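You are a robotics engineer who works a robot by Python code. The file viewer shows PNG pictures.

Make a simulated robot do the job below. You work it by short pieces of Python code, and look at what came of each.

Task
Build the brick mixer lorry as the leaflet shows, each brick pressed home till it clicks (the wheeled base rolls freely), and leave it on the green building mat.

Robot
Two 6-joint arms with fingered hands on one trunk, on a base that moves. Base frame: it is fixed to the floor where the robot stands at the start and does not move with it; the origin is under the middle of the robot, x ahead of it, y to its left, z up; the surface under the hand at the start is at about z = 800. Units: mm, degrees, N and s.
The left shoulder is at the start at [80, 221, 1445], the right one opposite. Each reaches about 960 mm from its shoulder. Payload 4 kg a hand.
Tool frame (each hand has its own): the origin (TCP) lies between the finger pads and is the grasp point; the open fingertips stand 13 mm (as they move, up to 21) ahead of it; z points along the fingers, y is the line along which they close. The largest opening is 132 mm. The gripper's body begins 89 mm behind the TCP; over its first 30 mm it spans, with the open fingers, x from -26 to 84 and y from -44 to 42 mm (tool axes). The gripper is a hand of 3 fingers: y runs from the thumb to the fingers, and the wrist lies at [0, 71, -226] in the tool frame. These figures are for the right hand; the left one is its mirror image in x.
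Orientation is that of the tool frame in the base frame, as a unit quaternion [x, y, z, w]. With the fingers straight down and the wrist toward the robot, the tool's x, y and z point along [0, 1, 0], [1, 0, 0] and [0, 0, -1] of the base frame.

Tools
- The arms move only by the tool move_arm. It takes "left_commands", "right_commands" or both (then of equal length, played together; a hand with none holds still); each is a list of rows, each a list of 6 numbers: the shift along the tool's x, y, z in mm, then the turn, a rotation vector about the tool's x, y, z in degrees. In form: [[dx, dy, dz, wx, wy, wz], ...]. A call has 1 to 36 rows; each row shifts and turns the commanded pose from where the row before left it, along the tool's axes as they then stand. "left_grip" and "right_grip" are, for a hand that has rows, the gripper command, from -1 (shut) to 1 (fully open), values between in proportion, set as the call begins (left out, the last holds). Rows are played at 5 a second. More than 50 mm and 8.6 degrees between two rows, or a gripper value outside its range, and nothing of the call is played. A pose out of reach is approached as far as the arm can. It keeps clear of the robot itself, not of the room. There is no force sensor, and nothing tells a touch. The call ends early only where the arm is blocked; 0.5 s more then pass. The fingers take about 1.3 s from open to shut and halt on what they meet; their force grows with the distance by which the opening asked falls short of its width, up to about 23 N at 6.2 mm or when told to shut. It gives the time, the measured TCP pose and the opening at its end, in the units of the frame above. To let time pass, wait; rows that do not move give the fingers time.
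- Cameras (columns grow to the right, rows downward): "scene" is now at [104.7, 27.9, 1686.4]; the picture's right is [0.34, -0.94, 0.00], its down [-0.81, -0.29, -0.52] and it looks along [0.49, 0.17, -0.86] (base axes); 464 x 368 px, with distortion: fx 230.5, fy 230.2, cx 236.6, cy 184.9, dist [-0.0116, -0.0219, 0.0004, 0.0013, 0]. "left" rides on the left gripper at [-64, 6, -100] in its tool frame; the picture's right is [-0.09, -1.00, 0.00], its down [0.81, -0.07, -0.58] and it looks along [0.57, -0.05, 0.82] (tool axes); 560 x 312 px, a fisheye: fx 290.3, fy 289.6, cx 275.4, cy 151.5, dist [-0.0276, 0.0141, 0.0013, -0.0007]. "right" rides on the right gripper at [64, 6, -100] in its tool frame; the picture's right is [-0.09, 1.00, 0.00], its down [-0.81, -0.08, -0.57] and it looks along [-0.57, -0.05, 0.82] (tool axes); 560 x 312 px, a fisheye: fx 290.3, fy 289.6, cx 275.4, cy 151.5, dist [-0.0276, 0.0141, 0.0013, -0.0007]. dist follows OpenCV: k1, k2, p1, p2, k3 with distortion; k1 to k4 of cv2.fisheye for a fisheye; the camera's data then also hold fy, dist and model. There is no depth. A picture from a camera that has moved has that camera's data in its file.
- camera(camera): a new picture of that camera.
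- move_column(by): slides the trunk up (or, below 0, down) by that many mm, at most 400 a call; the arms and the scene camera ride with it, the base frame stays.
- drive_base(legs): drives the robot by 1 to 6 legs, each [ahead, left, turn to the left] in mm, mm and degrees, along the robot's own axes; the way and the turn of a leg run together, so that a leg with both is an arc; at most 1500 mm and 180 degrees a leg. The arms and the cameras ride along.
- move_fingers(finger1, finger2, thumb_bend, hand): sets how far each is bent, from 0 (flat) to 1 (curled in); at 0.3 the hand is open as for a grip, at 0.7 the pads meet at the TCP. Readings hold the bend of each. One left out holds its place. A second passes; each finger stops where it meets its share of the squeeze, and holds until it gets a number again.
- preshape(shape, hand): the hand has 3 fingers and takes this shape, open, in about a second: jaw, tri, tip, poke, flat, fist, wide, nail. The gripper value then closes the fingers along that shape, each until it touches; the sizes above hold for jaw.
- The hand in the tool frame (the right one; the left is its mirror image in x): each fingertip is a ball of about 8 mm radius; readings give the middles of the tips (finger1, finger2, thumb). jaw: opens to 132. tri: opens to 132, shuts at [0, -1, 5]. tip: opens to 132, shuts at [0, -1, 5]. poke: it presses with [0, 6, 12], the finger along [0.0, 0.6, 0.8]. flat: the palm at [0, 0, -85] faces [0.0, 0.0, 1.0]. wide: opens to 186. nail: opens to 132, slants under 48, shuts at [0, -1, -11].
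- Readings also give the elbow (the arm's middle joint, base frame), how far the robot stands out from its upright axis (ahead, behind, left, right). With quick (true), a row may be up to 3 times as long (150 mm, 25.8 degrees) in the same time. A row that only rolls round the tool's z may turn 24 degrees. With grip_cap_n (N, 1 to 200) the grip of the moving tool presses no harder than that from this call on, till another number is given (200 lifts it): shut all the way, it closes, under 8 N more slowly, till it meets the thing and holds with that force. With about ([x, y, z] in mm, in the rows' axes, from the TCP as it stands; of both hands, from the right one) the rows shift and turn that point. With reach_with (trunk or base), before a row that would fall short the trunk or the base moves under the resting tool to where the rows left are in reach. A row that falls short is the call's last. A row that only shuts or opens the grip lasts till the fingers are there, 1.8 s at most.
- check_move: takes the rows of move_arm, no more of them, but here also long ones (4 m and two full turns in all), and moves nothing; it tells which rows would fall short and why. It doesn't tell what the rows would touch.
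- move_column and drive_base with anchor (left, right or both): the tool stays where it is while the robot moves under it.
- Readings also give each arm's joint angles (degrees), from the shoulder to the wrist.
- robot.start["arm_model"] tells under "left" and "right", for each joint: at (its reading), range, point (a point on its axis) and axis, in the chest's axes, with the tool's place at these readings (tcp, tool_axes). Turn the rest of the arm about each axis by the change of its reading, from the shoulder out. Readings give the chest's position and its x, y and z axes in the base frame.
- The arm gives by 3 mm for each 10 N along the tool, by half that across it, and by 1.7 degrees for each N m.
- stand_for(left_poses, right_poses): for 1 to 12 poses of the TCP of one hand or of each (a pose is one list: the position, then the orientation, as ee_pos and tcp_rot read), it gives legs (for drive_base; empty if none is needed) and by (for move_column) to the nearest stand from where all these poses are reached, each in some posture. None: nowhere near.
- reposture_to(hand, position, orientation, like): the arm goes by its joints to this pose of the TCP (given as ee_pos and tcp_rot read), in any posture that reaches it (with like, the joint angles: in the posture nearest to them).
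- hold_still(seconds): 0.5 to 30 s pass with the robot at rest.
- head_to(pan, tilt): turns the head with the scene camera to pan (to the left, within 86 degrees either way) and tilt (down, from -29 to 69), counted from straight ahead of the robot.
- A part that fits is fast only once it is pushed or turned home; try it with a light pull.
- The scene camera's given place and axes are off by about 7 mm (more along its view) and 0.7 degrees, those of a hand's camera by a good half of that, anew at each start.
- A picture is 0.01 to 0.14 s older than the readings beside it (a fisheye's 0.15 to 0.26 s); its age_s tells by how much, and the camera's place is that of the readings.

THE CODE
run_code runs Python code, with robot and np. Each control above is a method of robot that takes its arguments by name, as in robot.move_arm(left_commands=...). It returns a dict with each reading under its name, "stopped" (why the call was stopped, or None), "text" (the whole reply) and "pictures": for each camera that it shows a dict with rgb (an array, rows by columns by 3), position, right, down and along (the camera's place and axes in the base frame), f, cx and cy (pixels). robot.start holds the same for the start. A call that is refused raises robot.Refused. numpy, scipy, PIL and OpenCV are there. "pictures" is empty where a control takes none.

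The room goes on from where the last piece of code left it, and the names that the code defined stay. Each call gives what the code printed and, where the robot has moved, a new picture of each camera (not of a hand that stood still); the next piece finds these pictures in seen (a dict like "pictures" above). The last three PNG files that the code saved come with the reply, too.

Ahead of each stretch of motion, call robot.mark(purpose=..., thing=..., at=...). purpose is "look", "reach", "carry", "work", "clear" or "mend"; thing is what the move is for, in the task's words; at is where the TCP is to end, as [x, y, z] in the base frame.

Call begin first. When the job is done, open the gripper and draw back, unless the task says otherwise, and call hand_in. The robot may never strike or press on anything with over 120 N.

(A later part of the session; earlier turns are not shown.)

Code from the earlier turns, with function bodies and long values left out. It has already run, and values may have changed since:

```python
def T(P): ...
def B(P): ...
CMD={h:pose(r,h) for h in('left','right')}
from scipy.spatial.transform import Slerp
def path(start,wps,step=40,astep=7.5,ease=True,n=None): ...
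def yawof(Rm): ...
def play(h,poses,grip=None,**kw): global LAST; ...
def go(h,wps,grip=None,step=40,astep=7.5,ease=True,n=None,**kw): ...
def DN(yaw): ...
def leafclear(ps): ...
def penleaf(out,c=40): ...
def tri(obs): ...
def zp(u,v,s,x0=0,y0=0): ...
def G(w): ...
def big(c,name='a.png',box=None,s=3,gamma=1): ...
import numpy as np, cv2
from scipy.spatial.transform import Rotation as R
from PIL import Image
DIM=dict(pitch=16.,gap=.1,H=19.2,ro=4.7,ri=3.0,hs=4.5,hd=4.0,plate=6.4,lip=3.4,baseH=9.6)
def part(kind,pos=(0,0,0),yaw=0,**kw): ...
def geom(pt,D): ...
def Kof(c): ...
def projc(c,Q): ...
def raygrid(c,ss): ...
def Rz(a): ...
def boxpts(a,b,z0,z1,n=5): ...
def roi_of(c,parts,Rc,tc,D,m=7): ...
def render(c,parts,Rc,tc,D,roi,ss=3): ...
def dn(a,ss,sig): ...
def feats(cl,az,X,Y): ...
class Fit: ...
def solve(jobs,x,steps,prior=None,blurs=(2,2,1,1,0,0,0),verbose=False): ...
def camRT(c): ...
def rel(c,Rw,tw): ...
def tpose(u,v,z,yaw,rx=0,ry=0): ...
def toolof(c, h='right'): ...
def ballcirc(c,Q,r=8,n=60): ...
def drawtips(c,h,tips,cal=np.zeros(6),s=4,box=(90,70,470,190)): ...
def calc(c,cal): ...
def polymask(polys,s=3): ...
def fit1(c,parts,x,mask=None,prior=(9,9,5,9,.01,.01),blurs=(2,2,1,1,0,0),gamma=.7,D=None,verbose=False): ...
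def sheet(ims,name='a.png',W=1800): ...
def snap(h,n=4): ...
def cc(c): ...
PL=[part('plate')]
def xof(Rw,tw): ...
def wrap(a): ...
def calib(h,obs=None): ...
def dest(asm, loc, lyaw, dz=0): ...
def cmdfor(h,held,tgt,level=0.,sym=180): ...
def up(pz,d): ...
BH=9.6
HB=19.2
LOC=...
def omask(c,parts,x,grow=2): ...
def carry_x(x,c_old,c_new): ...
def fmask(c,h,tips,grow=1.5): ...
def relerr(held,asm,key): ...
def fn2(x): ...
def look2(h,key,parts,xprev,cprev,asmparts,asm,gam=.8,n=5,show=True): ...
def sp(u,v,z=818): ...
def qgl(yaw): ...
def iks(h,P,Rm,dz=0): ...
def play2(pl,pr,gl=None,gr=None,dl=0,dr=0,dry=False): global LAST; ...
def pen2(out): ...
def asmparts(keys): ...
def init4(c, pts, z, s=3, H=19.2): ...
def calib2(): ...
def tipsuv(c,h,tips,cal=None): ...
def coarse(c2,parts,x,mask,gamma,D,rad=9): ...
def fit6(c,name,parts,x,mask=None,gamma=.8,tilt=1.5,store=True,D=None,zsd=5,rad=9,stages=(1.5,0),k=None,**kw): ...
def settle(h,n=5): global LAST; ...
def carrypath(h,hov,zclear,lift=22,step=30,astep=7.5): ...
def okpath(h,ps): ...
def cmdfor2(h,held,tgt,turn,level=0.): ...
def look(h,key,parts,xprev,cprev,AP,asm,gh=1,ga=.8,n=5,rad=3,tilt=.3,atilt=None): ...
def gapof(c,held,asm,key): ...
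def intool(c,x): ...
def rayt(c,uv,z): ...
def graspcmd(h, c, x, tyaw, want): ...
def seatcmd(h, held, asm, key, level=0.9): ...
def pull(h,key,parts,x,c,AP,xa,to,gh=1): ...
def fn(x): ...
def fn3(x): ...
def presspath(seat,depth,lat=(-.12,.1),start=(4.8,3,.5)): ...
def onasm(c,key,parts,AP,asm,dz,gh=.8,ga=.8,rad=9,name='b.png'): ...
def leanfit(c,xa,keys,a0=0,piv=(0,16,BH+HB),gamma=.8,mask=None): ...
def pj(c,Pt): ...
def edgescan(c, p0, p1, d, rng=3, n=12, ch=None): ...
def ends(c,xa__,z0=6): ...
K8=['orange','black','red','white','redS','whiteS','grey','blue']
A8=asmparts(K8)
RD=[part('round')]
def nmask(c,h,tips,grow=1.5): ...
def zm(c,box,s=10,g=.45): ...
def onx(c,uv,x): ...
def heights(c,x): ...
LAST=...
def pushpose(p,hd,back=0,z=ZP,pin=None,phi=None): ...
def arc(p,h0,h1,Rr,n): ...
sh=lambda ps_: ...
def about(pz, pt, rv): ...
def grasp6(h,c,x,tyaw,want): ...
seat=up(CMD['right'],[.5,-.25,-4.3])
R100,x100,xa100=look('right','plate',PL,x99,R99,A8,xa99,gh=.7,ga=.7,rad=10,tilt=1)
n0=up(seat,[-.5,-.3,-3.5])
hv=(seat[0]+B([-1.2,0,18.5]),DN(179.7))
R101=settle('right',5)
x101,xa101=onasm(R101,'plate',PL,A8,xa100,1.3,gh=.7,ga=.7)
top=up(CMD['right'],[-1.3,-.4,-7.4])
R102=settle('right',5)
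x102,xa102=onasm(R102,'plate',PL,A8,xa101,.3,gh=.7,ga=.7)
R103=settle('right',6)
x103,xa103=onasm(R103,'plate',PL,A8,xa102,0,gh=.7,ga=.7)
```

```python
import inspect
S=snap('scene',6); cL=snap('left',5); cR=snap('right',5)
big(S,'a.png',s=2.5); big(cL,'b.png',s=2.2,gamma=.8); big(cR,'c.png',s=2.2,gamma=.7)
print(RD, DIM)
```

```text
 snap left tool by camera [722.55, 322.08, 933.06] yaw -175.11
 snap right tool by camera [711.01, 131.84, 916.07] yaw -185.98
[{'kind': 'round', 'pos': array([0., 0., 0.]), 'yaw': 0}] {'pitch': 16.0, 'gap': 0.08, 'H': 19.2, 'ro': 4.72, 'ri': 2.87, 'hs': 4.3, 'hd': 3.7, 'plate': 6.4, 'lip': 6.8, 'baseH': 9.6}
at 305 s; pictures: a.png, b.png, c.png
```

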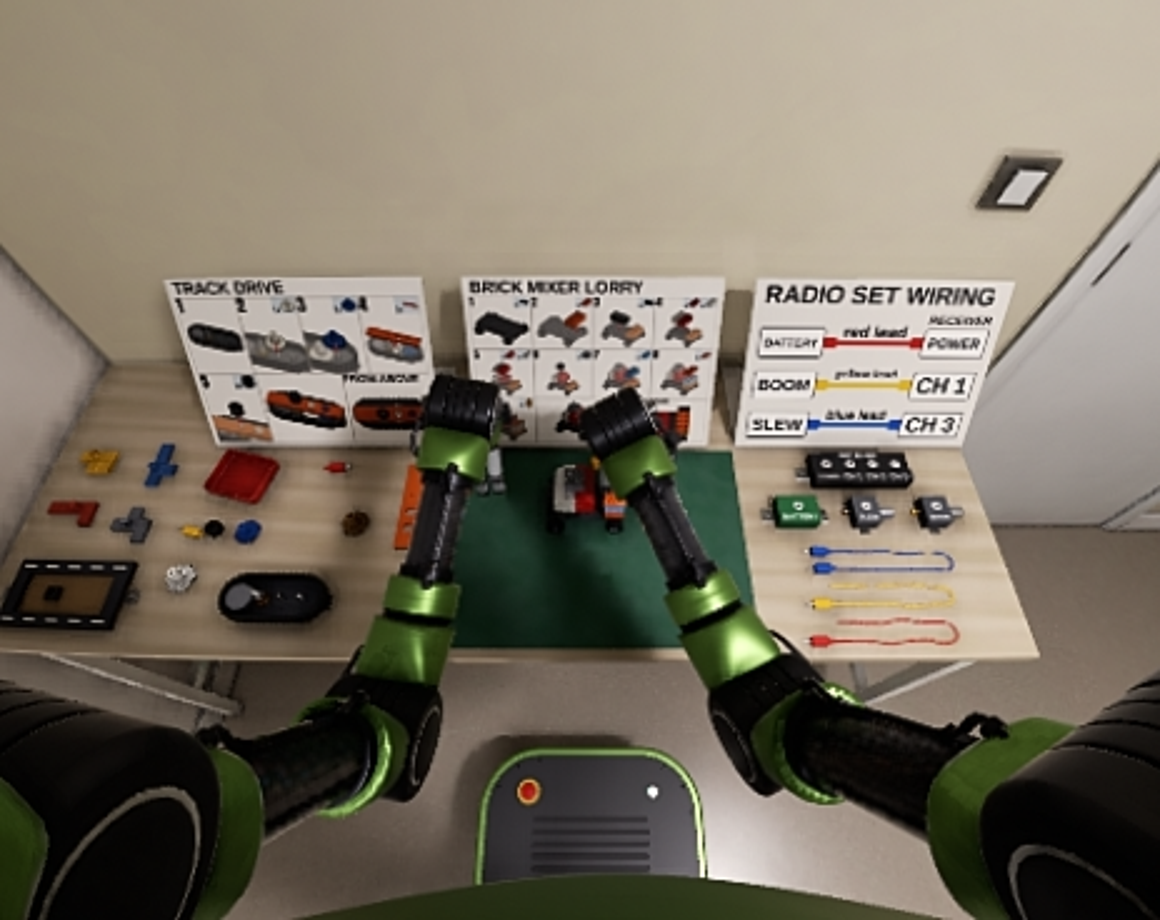

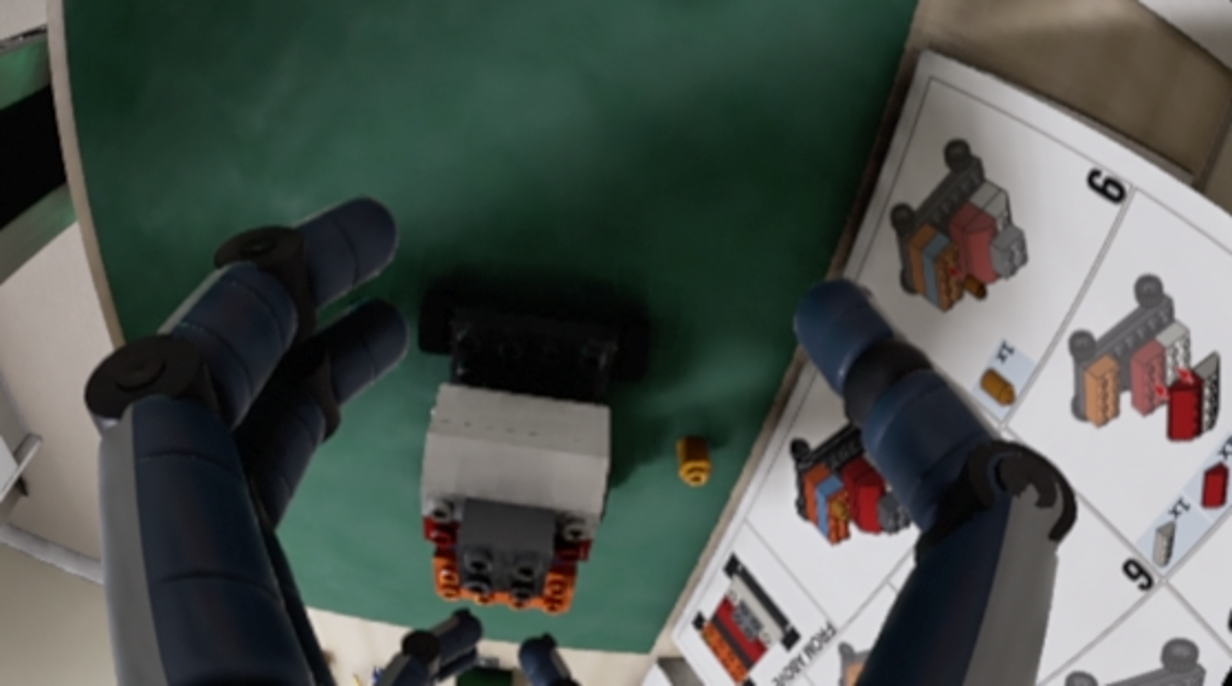

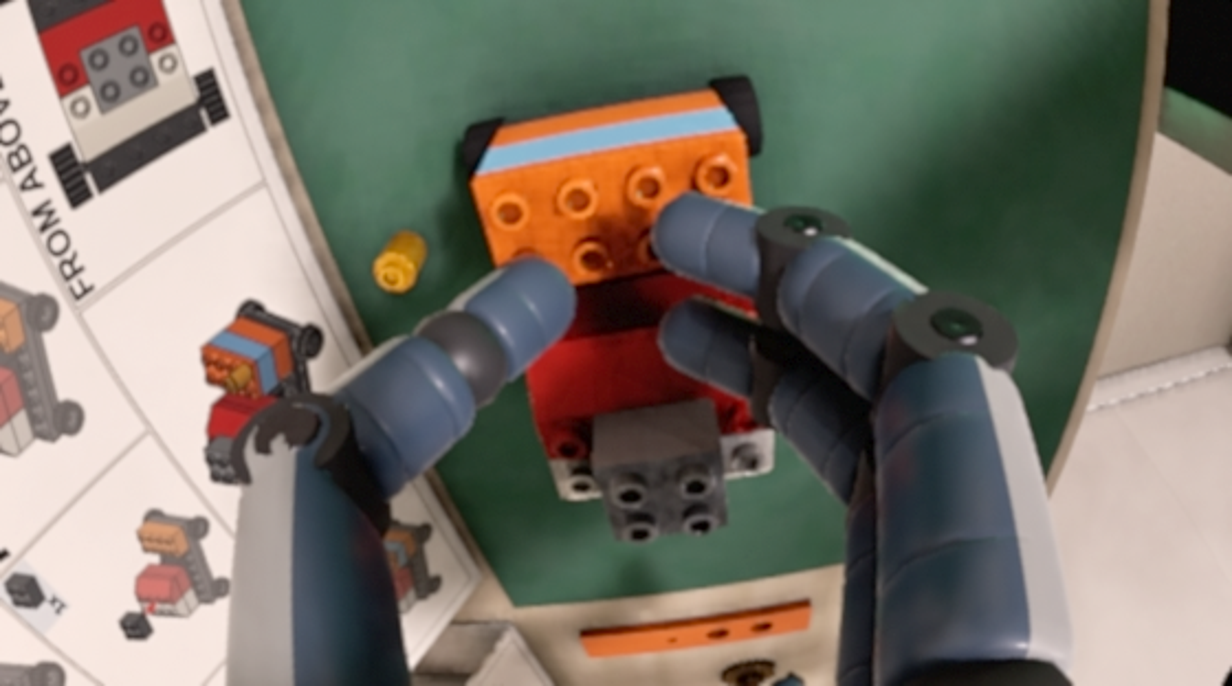

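```python
LOC['yellow']=((-56,24,BH+2*HB+6.4),0)
a=Image.fromarray(cR['rgb']).crop((70,120,170,230)).resize((600,660),Image.BICUBIC).rotate(-110,expand=False)
b=Image.fromarray((255*(cL['rgb']/255.)**.7).astype(np.uint8)).crop((295,235,385,312)).resize((720,616),Image.BICUBIC).rotate(120)
c_=Image.fromarray((255*(cL['rgb']/255.)**.7).astype(np.uint8)).crop((390,50,490,160)).resize((600,660),Image.BICUBIC).rotate(120)
W=Image.new('RGB',(1920,660)); W.paste(a,(0,0)); W.paste(b,(600,0)); W.paste(c_,(1320,0)); W.save('a.png')
cR['m']=fmask(cR,'right',LAST['right_fingertips']); cL['m']=fmask(cL,'left',LAST['left_fingertips'])
xyR,p1=fit6(cR,'yellow',RD,[793.5,161,801.5,0],cR['m'],gamma=1,tilt=.01,zsd=.5,store=False)
xyL,p2=fit6(cL,'yellow',RD,[793.5,161,801.5,0],cL['m'],gamma=1,tilt=.01,zsd=.5,store=False)
sheet([p1,p2],'b.png')
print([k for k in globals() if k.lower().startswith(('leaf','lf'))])
```

```text
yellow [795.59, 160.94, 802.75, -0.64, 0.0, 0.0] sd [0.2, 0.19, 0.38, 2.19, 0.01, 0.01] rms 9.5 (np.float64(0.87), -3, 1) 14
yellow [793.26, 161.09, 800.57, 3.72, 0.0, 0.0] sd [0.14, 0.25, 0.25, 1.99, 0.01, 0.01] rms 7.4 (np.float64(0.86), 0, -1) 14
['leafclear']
at 305 s; pictures: a.png, b.png
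```

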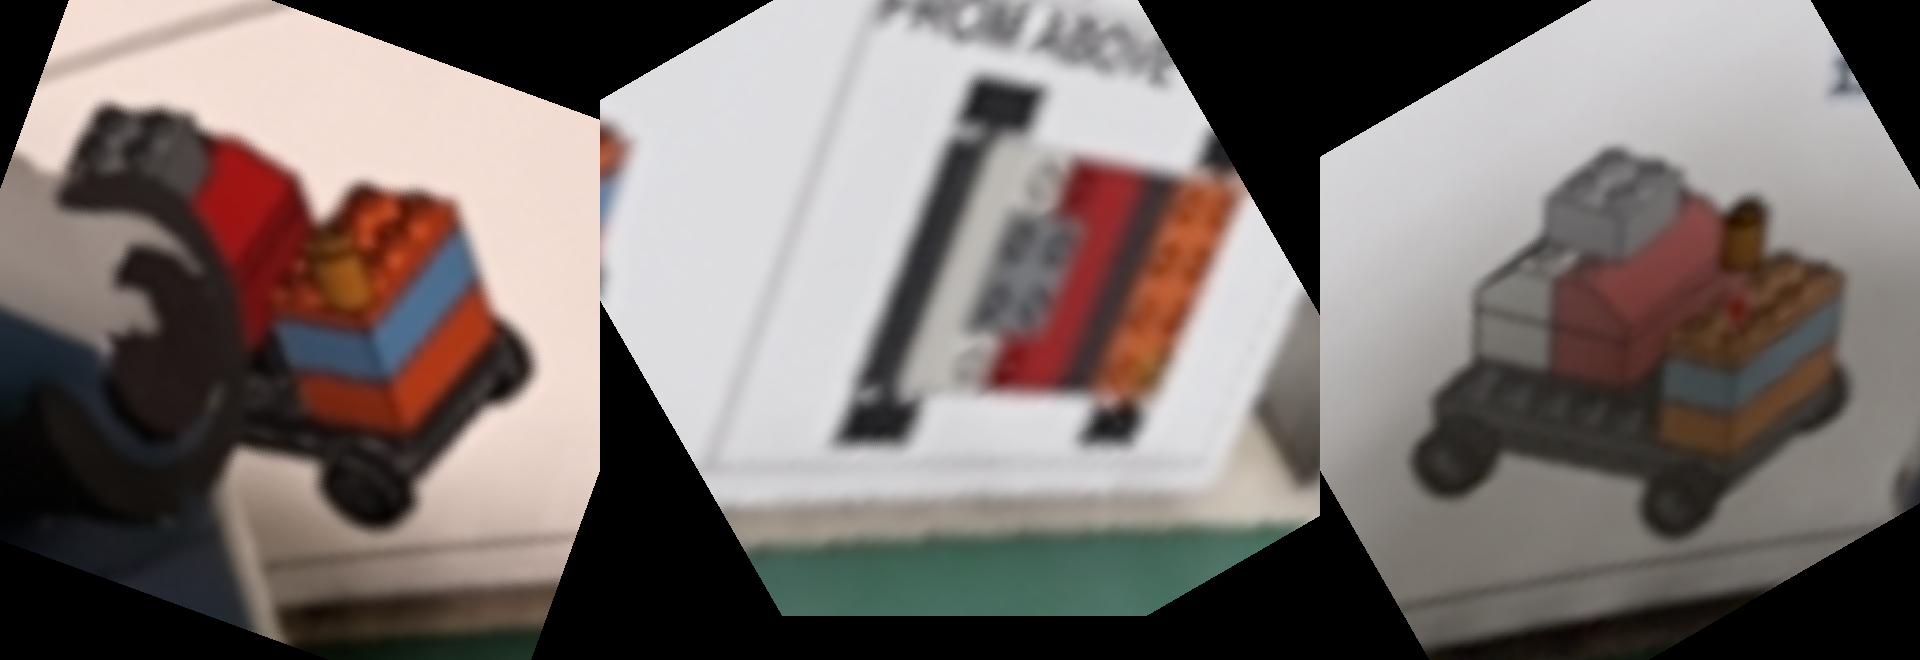

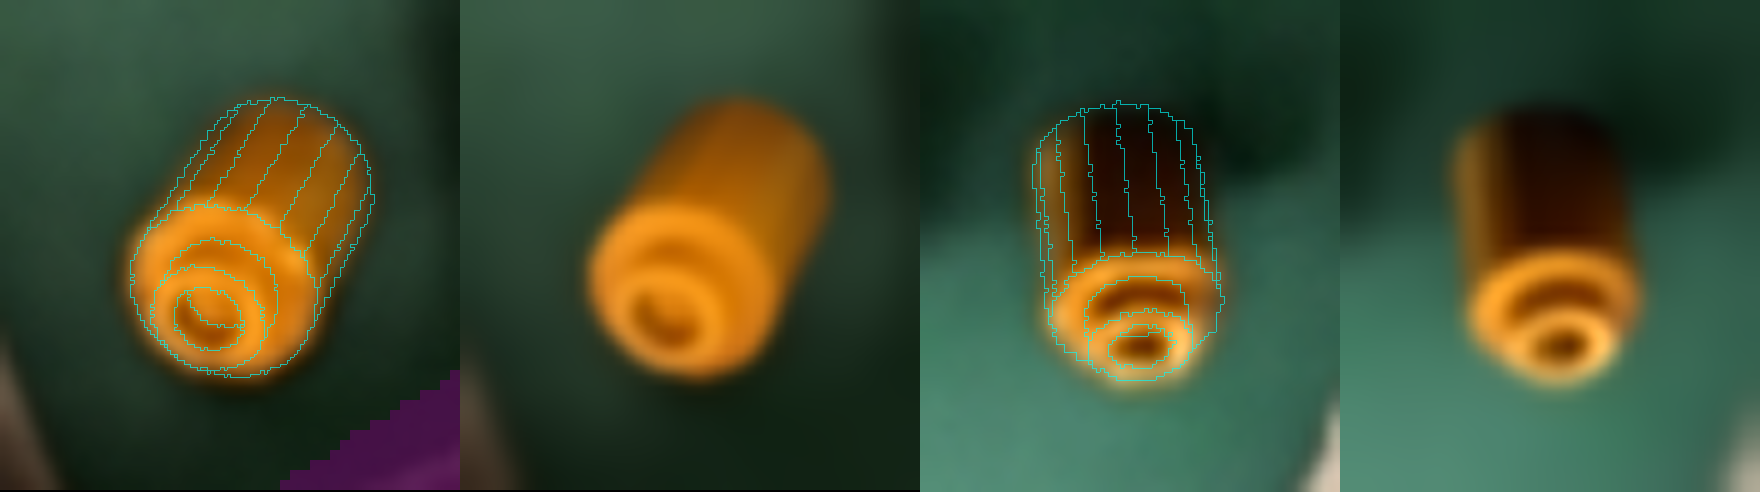

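```python
xy0=np.array([795.,161.,802.,0,0,0]); WANT=(-.3,2.6,21.5); YAW=120
g=graspcmd('right',cR,xy0,YAW,WANT); print(T(g[0]),yawof(g[1]))
hov=up(g,24)
c0=CMD['right']
pr=path(c0,[(B([745,138,922]),DN(158)),(B([785,153,905]),DN(132)),(up(g,52)[0],DN(yawof(g[1])+1)),hov],step=30,astep=7)
okpath('right',pr)
pl=path(CMD['left'],[(B([700,365,960]),DN(195)),(B([640,430,985]),DN(215))],step=30,astep=7)
okpath('left',pl)
def wr(p): return T(p[0]+p[1]@np.array([0,71,-226.]))
n=max(len(pl),len(pr)+1)
for i in range(n):
    a=pl[min(i,len(pl)-1)]; b=([c0]+pr)[min(i,len(pr))]
    print(i,np.round(T(b[0])),round(yawof(b[1])),np.round(T(a[0])),'wrist gap',np.linalg.norm(wr(a)-wr(b)).round())
play2(pl,pr,dr=0,dry=True)
```

```text
[793.7 161.2 824.2] 119.97879087069009
10 rows; bad [] J6 min -83.0 J7 max 144.0
6 rows; bad [] J6 min -85.0 J7 max 164.0
0 [709. 134. 917.] -186 [716. 334. 944.] wrist gap 185.0
1 [719. 135. 919.] -190 [705. 358. 956.] wrist gap 198.0
2 [734. 136. 921.] 164 [690. 379. 967.] wrist gap 209.0
3 [747. 138. 922.] 157 [672. 400. 975.] wrist gap 223.0
4 [759. 141. 920.] 150 [651. 420. 982.] wrist gap 240.0
5 [770. 145. 916.] 144 [640. 430. 985.] wrist gap 250.0
6 [779. 149. 911.] 137 [640. 430. 985.] wrist gap 252.0
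7 [786. 154. 903.] 131 [640. 430. 985.] wrist gap 254.0
8 [793. 160. 887.] 124 [640. 430. 985.] wrist gap 261.0
9 [794. 161. 864.] 120 [640. 430. 985.] wrist gap 271.0
10 [794. 161. 848.] 120 [640. 430. 985.] wrist gap 279.0
10 every row is in reach
left fingertips at the last pose, as now bent (base frame): [[514.0, 512.0, 978.0], [531.0, 495.0, 978.0], [589.0, 570.0, 979.0]]
right fingertips at the last pose, as now bent (base frame): [[735.0, 300.0, 842.0], [753.0, 316.0, 842.0], [765.0, 283.0, 843.0]]
at 305 s; pictures: scene
```

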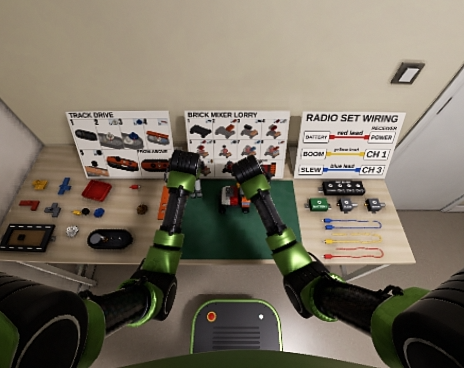

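```python
robot.mark(purpose='reach',thing='yellow round brick',at=[float(v) for v in g[0]])
play2(pl,pr,gr=G(25))
cY=settle('right',5)
xY,p1=fit6(cY,'yellow',RD,[795,161,802,0],cY['m'],gamma=1,tilt=.01,zsd=1,store=False)
print('in tool',intool(cY,xY)); print(LAST['right_fingertips'])
big(cY,'a.png',s=2.5,gamma=.7); sheet([p1],'b.png')
```

```text
left t 307.7 T [640.4 430.7 983. ] yaw -145.23 err [ 0.4  0.7 -2. ] [0.06, 0.1, -0.23] open 77.6 q [0.1, -0.8, 0.0, 120.1, -21.7, -85.0, -150.1] stopped None
right t 307.7 T [793.9 158.9 846.9] yaw 120.03 err [ 0.2 -2.2 -1.3] [0.32, 0.17, 0.05] open 24.8 q [-27.3, 39.6, 0.0, 37.8, -40.7, -78.4, -83.8] stopped None
 snap right tool by camera [796.14, 158.47, 845.97] yaw 119.97
yellow [797.0, 162.71, 800.84, -2.91, 0.0, 0.0] sd [0.11, 0.07, 0.23, 1.25, 0.01, 0.01] rms 10.7 (np.float64(0.84), 1, 3) 10
in tool [-2.8  3.  45.2]
[[11.8, 20.1, 5.5], [-12.6, 20.9, 5.9], [0.1, -22.6, 4.1]]
at 308 s; pictures: scene, right, left, a.png, b.png
```

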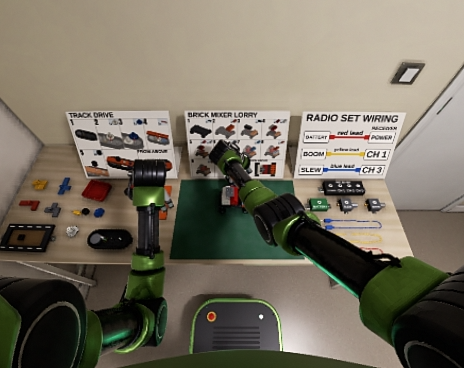

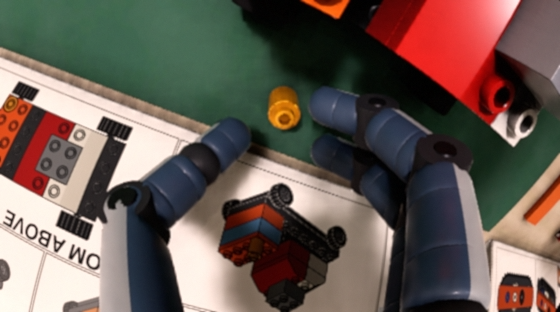

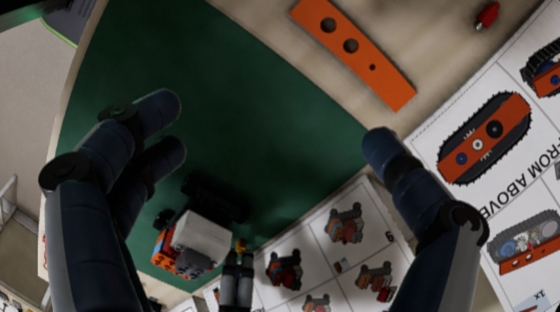

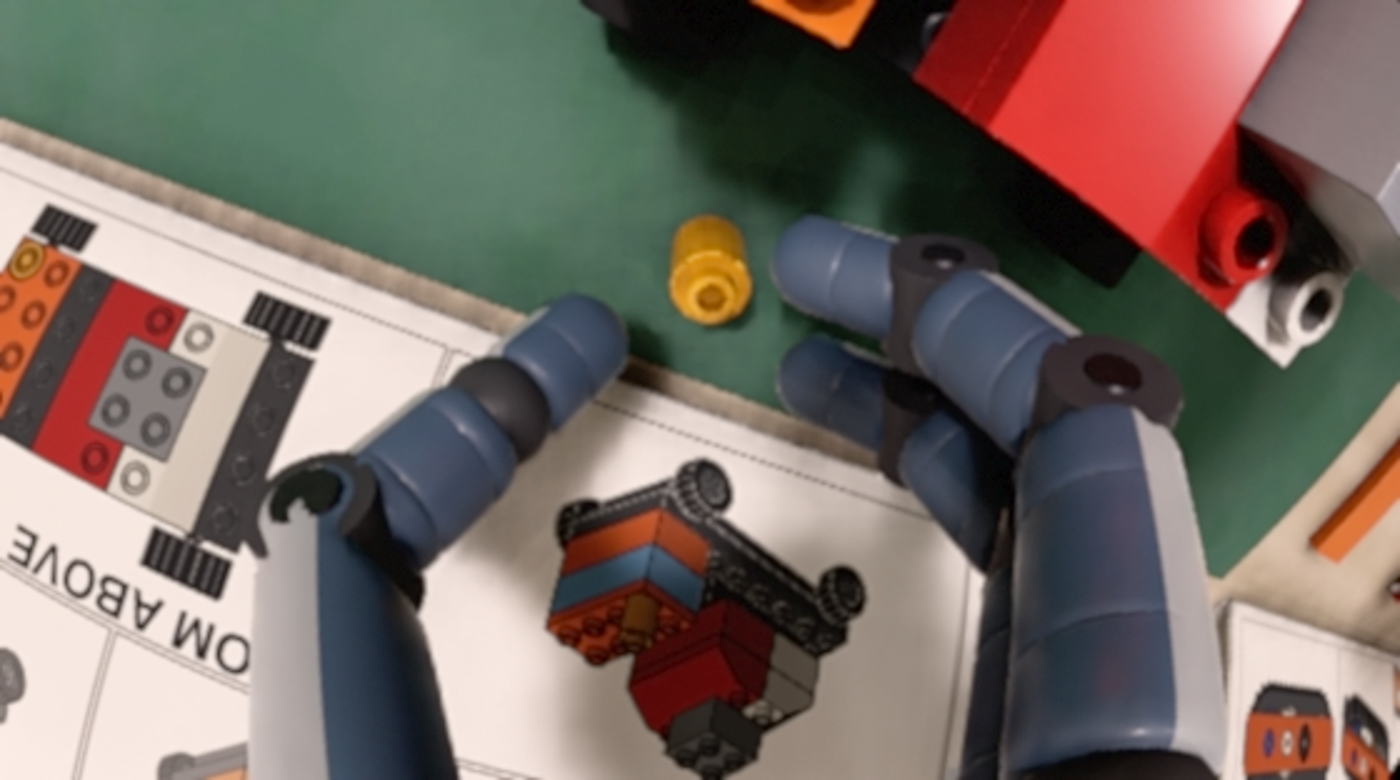

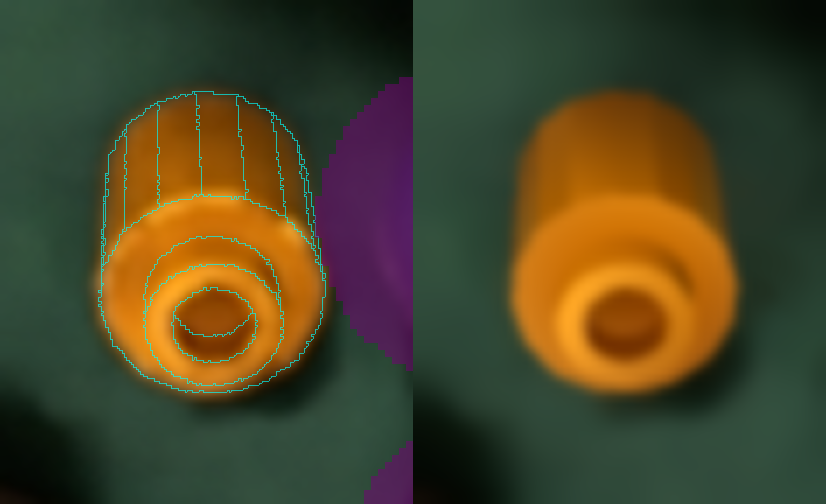

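```python
xY2,p1=fit6(cY,'yellow',RD,[796.7,162.5,801.3,0],cY['m'],gamma=1,tilt=.01,zsd=.25,store=False,rad=0); xY2[3]=0
print(intool(cY,xY2))
g=graspcmd('right',cY,xY2,YAW,(-.3,2.5,21.5)); print(T(g[0]),yawof(g[1]))
robot.mark(purpose='reach',thing='yellow round brick',at=[float(v) for v in g[0]])
go('right',[up(g,13),g],step=9)
cY2=settle('right',5)
xY3,p1=fit6(cY2,'yellow',RD,xY2,cY2['m'],gamma=1,tilt=.01,zsd=.5,store=False,rad=5)
print('in tool',intool(cY2,xY3)); print(LAST['right_fingertips'])
big(cY2,'a.png',s=2.5,gamma=.7); sheet([p1],'b.png')
```

```text
yellow [796.77, 162.61, 801.27, 1.3, 0.0, 0.0] sd [0.09, 0.06, 0.18, 1.08, 0.01, 0.01] rms 10.7 None 14
[-2.6  3.  44.7]
[795.3 163.  825. ] 120.01151673352146
right t 309.5 T [796.6 161.2 823.3] yaw 120.03 err [ 1.3 -1.8 -1.7] [0.32, 0.17, 0.02] open 24.8 q [-27.3, 45.0, 0.0, 23.3, -42.3, -71.7, -77.6] stopped None
 snap right tool by camera [798.29, 161.42, 822.17] yaw 119.97
yellow [797.24, 163.14, 800.77, -4.1, 0.0, 0.0] sd [0.07, 0.04, 0.13, 0.72, 0.01, 0.01] rms 10.9 (np.float64(0.8), 1, 1) 10
in tool [ 0.   1.9 21.4]
[[11.8, 20.1, 5.5], [-12.6, 20.9, 5.9], [0.1, -22.6, 4.1]]
at 310 s; pictures: scene, right, a.png, b.png
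```

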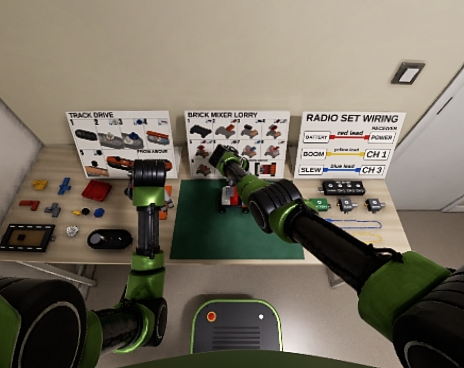

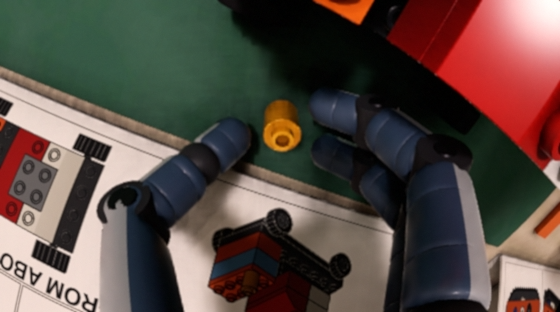

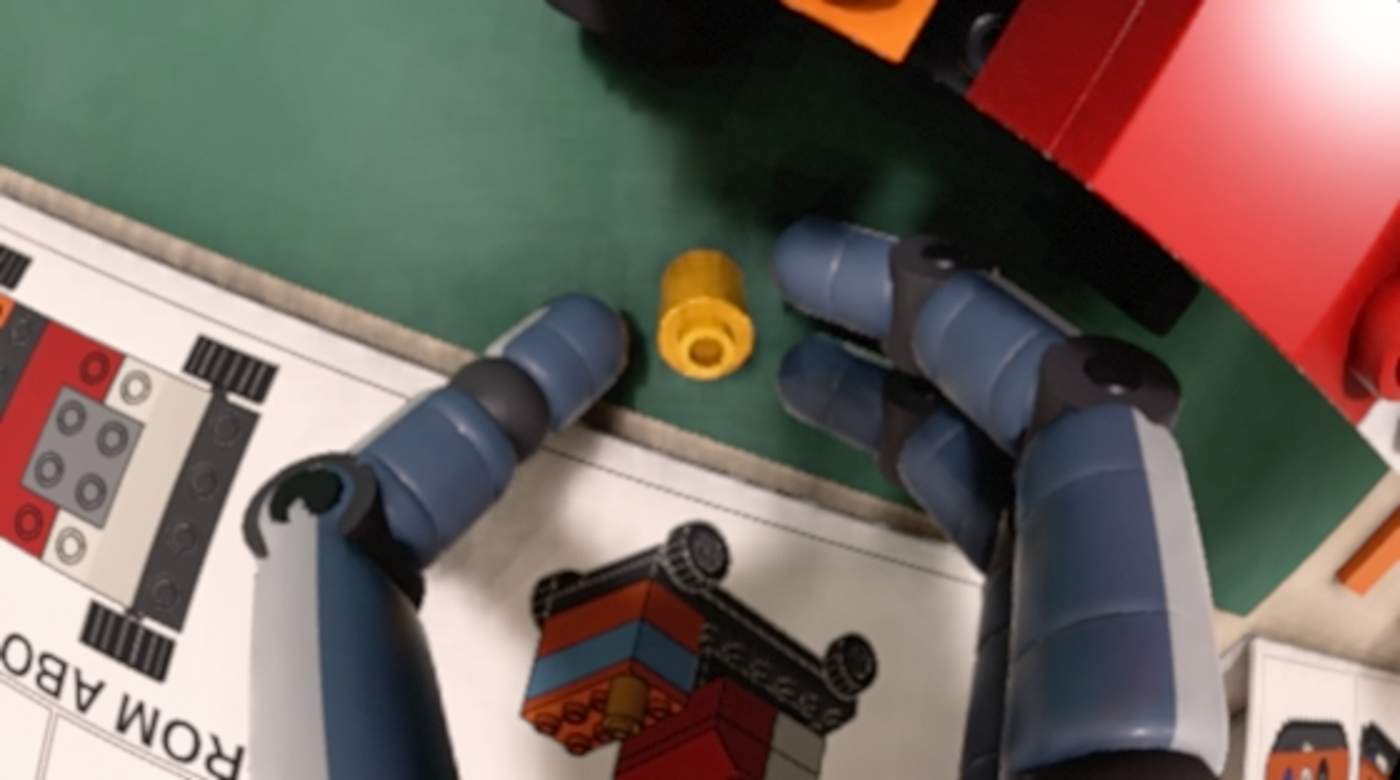

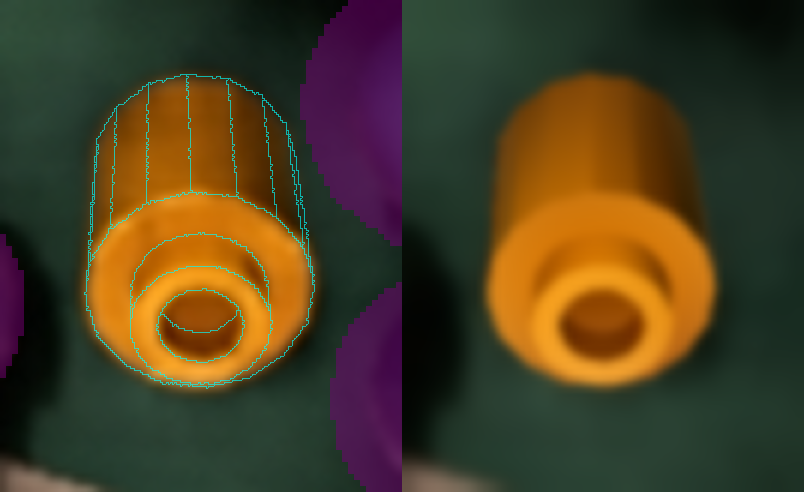

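```python
play('right',[CMD['right']],-1,grip_cap_n=15)
cY3=settle('right',5)
xY4,p1=fit6(cY3,'yellow',RD,xY3,cY3['m'],gamma=1,tilt=4,zsd=.7,store=False,rad=5)
print('in tool',intool(cY3,xY4)); print(LAST['right_fingertips'],LAST['right_opening'] if 'right_opening' in LAST else '')
big(cY3,'a.png',box=(180,60,420,210),s=5,gamma=.8); sheet([p1],'b.png')
```

```text
right t 312.1 T [796.1 161.4 823.2] yaw 120.03 err [ 0.8 -1.6 -1.8] [0.32, 0.17, 0.02] open 6.5 q [-27.4, 44.9, 0.0, 23.5, -42.3, -71.8, -77.7] stopped None
 snap right tool by camera [797.93, 161.45, 822.63] yaw 119.97
yellow [797.2, 165.08, 801.5, 0.15, -6.97, -1.79] sd [0.33, 0.12, 0.4, 1.93, 0.48, 0.83] rms 7.6 (np.float64(0.93), 4, 3) 14
in tool [-1.2  3.4 21.1]
[[12.1, 10.9, 4.5], [-11.8, 10.8, 5.1], [0.0, -10.1, 2.5]] 6.5
at 313 s; pictures: scene, right, a.png, b.png
```

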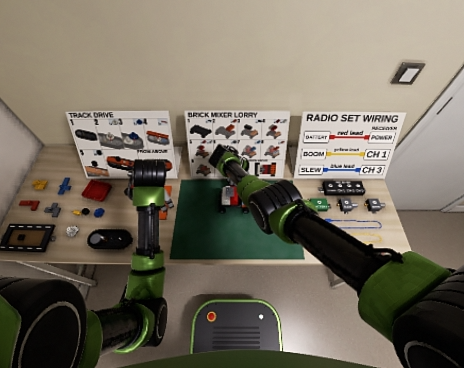

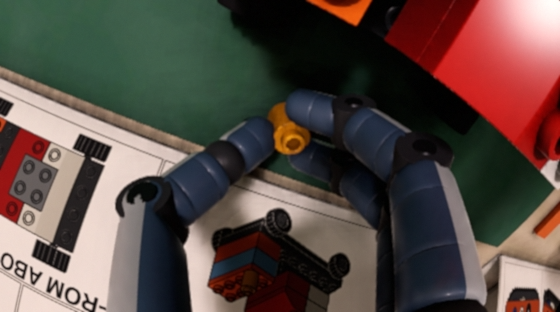

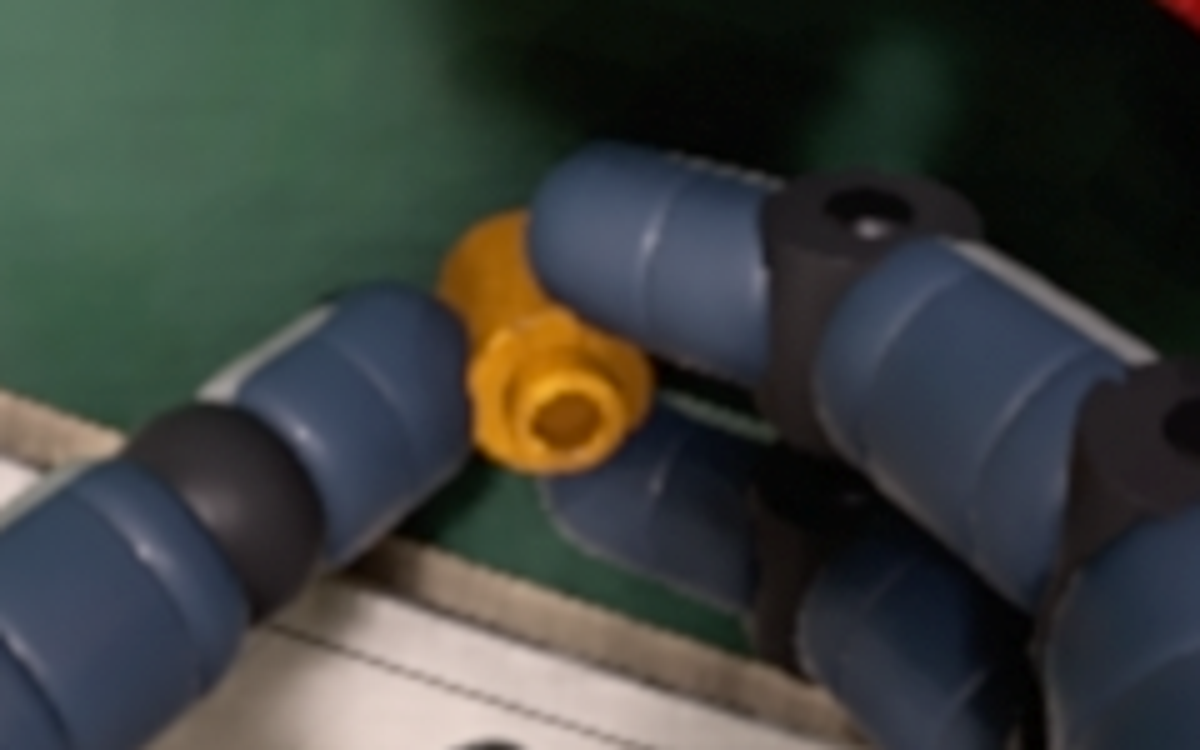

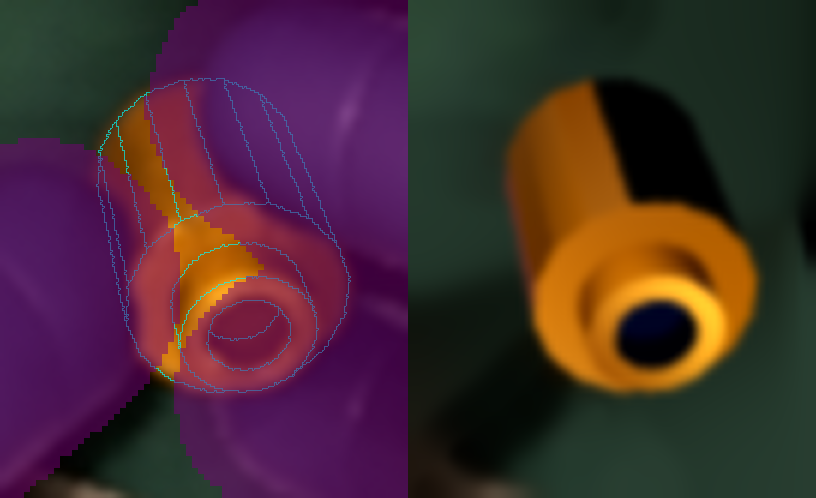

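```python
def ymask(c,grow=1):
    a=c['rgb'].astype(float); bl=(a[...,2]>0.62*a[...,0])&(a[...,2]>=0.85*a[...,1])   # bluish or grey
    m=(bl&c['m']).astype(np.uint8)
    m=cv2.morphologyEx(m,cv2.MORPH_CLOSE,np.ones((3,3),np.uint8))
    return cv2.dilate(m,cv2.getStructuringElement(cv2.MORPH_ELLIPSE,(2*grow+1,)*2))>0
cY3b=snap('right',10); cY3b['m']=cY3['m']
xY4,p1=fit6(cY3b,'yellow',RD,xY4,ymask(cY3b),gamma=1,tilt=8,zsd=2,store=False,rad=0)
xY4,p1=fit6(cY3b,'yellow',RD,xY4,ymask(cY3b),gamma=1,tilt=8,zsd=2,store=False,rad=0)
def axis_in_tool(c,x):
    P,Rt=toolof(c,c['hand']); Rh,th=tpose(*x); a=-Rt.T@Rh[:,2]; print('bottom in tool',np.round(Rt.T@(th-P),2),'top',np.round(Rt.T@(th+Rh[:,2]*19.2-P),2),'lean (top toward tool x,y) deg',np.round(-np.degrees(a[:2]),2)); return a
axis_in_tool(cY3b,xY4); sheet([p1],'b.png')
```

```text
snap right tool by camera [797.93, 161.45, 822.63] yaw 119.97
yellow [796.71, 164.82, 802.95, 4.09, -6.34, -2.99] sd [0.14, 0.1, 0.23, 0.82, 0.29, 0.32] rms 13.1 None 14
yellow [796.72, 164.74, 803.06, 2.89, -6.47, -3.17] sd [0.13, 0.1, 0.2, 0.98, 0.32, 0.31] rms 13.2 None 9
bottom in tool [-0.6  3.4 19.6] top [-0.8  5.9  0.6] lean (top toward tool x,y) deg [-0.4  7.4]
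at 313 s; pictures: b.png
```

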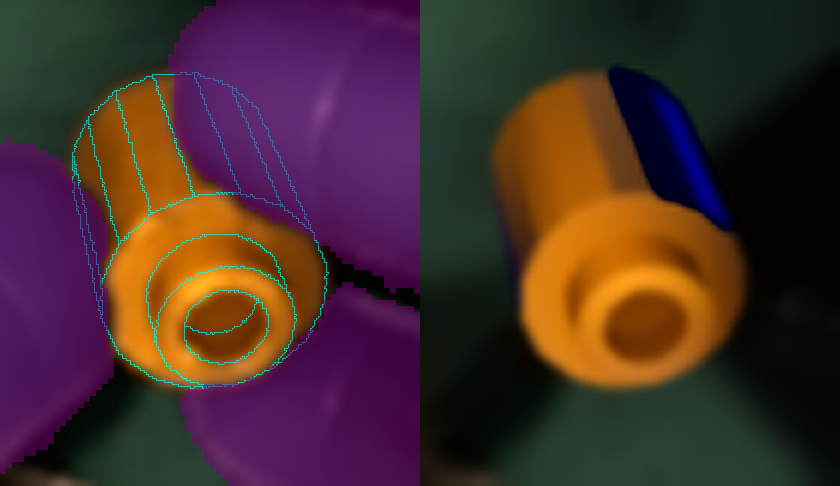

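```python
def roundcmd(held,pos,upv=np.array([0,0,1.]),level=1.,dyaw=0):
    Rh,th=tpose(*held); a=Rh[:,2]; w=np.cross(a,upv); w=w/np.linalg.norm(w)*np.arcsin(np.linalg.norm(w))*level
    dR=R.from_rotvec([0,0,np.radians(dyaw)]).as_matrix()@R.from_rotvec(w).as_matrix()
    return pos+dR@(CMD['right'][0]-th),dR@CMD['right'][1]
dY=dest(xa103,*LOC['yellow']); print(dY)
hovY=roundcmd(xY4,B(dY[:3]+[0,0,10]),dyaw=5); print(T(hovY[0]),yawof(hovY[1]))
c0=CMD['right']; sl=Slerp([0,1],R.from_matrix([c0[1],hovY[1]])); t0=T(c0[0]); t1=T(hovY[0])
pr=path(c0,[(B(t0+[0,0,22]),c0[1]),(B([t0[0]-5,t0[1]-8,890]),sl(.3).as_matrix()),(B([765,141,922]),sl(.6).as_matrix()),(B([715,128,926]),sl(.9).as_matrix()),(B(t1+[3,.5,8]),hovY[1]),hovY],step=22,astep=6)
okpath('right',pr)
for p_ in pr: print(np.round(T(p_[0])),end=' ')
robot.mark(purpose='carry',thing='yellow round brick',at=[float(v) for v in up(hovY,-10)[0]])
play('right',pr)
cZ=settle('right',8); big(cZ,'a.png',s=2.5,gamma=.7)
```

```text
[684.7 123.4 878.4  89.9]
[684.9 119.2 910. ] 125.04223405565341
11 rows; bad [] J6 min -97.0 J7 max 106.0
[795. 163. 837.] [795. 162. 857.] [793. 159. 876.] [789. 154. 894.] [779. 147. 912.] [764. 141. 922.] [747. 136. 924.] [726. 131. 926.] [706. 125. 925.] [689. 120. 919.] [685. 119. 910.] right t 315.9 T [687.4 116.7 910.3] yaw 124.92 err [ 2.5 -2.6  0.3] [0.18, 0.5, -0.08] open 6.5 q [-25.1, 15.1, 0.0, 88.9, -32.1, -96.3, -105.6] stopped None
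 snap right tool by camera [687.62, 116.5, 910.31] yaw 124.97
at 316 s; pictures: scene, right, a.png
```

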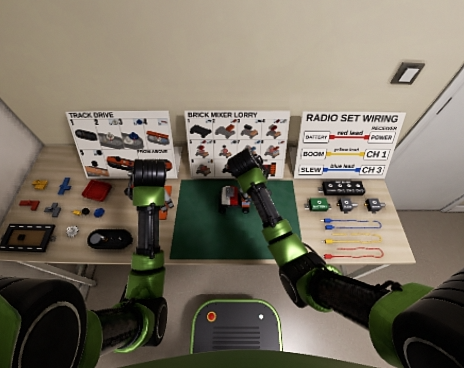

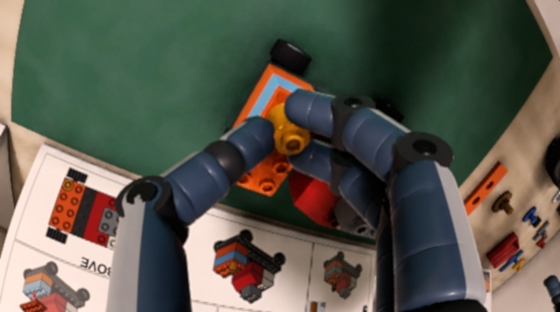

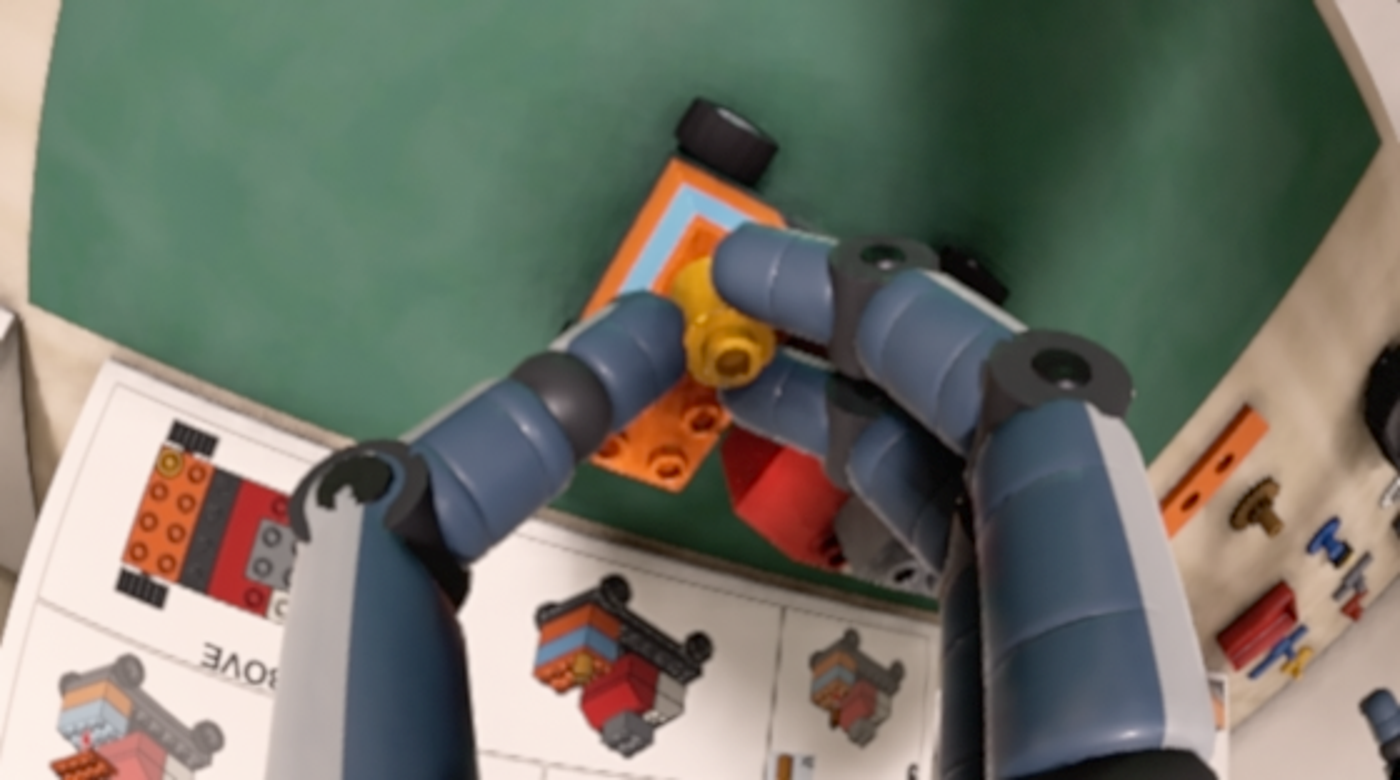

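```python
A9=asmparts(K8+['plate'])
def ylook(c,xprev,cprev,xa0,rad=5,atilt=.4):
    ym=ymask(c)
    x,a=fit6(c,'held',RD,carry_x(xprev,cprev,c),ym,gamma=1,tilt=4,zsd=1.5,store=False,rad=0)
    xa,b=fit6(c,'asm',A9,xa0,c['m']|omask(c,RD,x),gamma=.8,tilt=atilt,store=False,rad=rad)
    axis_in_tool(c,x); relerr(x,xa,'yellow'); sheet([a,b],'b.png'); return x,xa
xZ,xaZ=ylook(cZ,xY4,cY3b,xa103)
print('carried',carry_x(xY4,cY3b,cZ)); relerr(carry_x(xY4,cY3b,cZ),xaZ,'yellow')
big(cZ,'a.png',box=(200,20,380,220),s=5,gamma=.9)
```

```text
held [683.95, 119.01, 893.37, 6.37, -4.42, 0.97] sd [0.24, 0.2, 0.4, 1.1, 0.51, 0.64] rms 18.7 None 14
asm [709.43, 180.21, 824.17, 89.79, 0.02, -0.47] sd [0.11, 0.08, 0.12, 0.08, 0.1, 0.14] rms 12.5 (np.float64(0.85), 1, 1) 6
bottom in tool [ 1.6  1.9 17.3] top [ 0.5  5.4 -1.5] lean (top toward tool x,y) deg [-3.6 10.6]
in base axes (x to rear, y to robot): off [-5.27, 0.7, 15.02] yaw 6.52 tilt [1.42, 4.44]
carried [684.8 121.8 891.3   7.9   0.    0.2]
in base axes (x to rear, y to robot): off [-2.52, -0.14, 12.99] yaw 8.09 tilt [0.68, -0.02]
at 316 s; pictures: b.png, a.png
```

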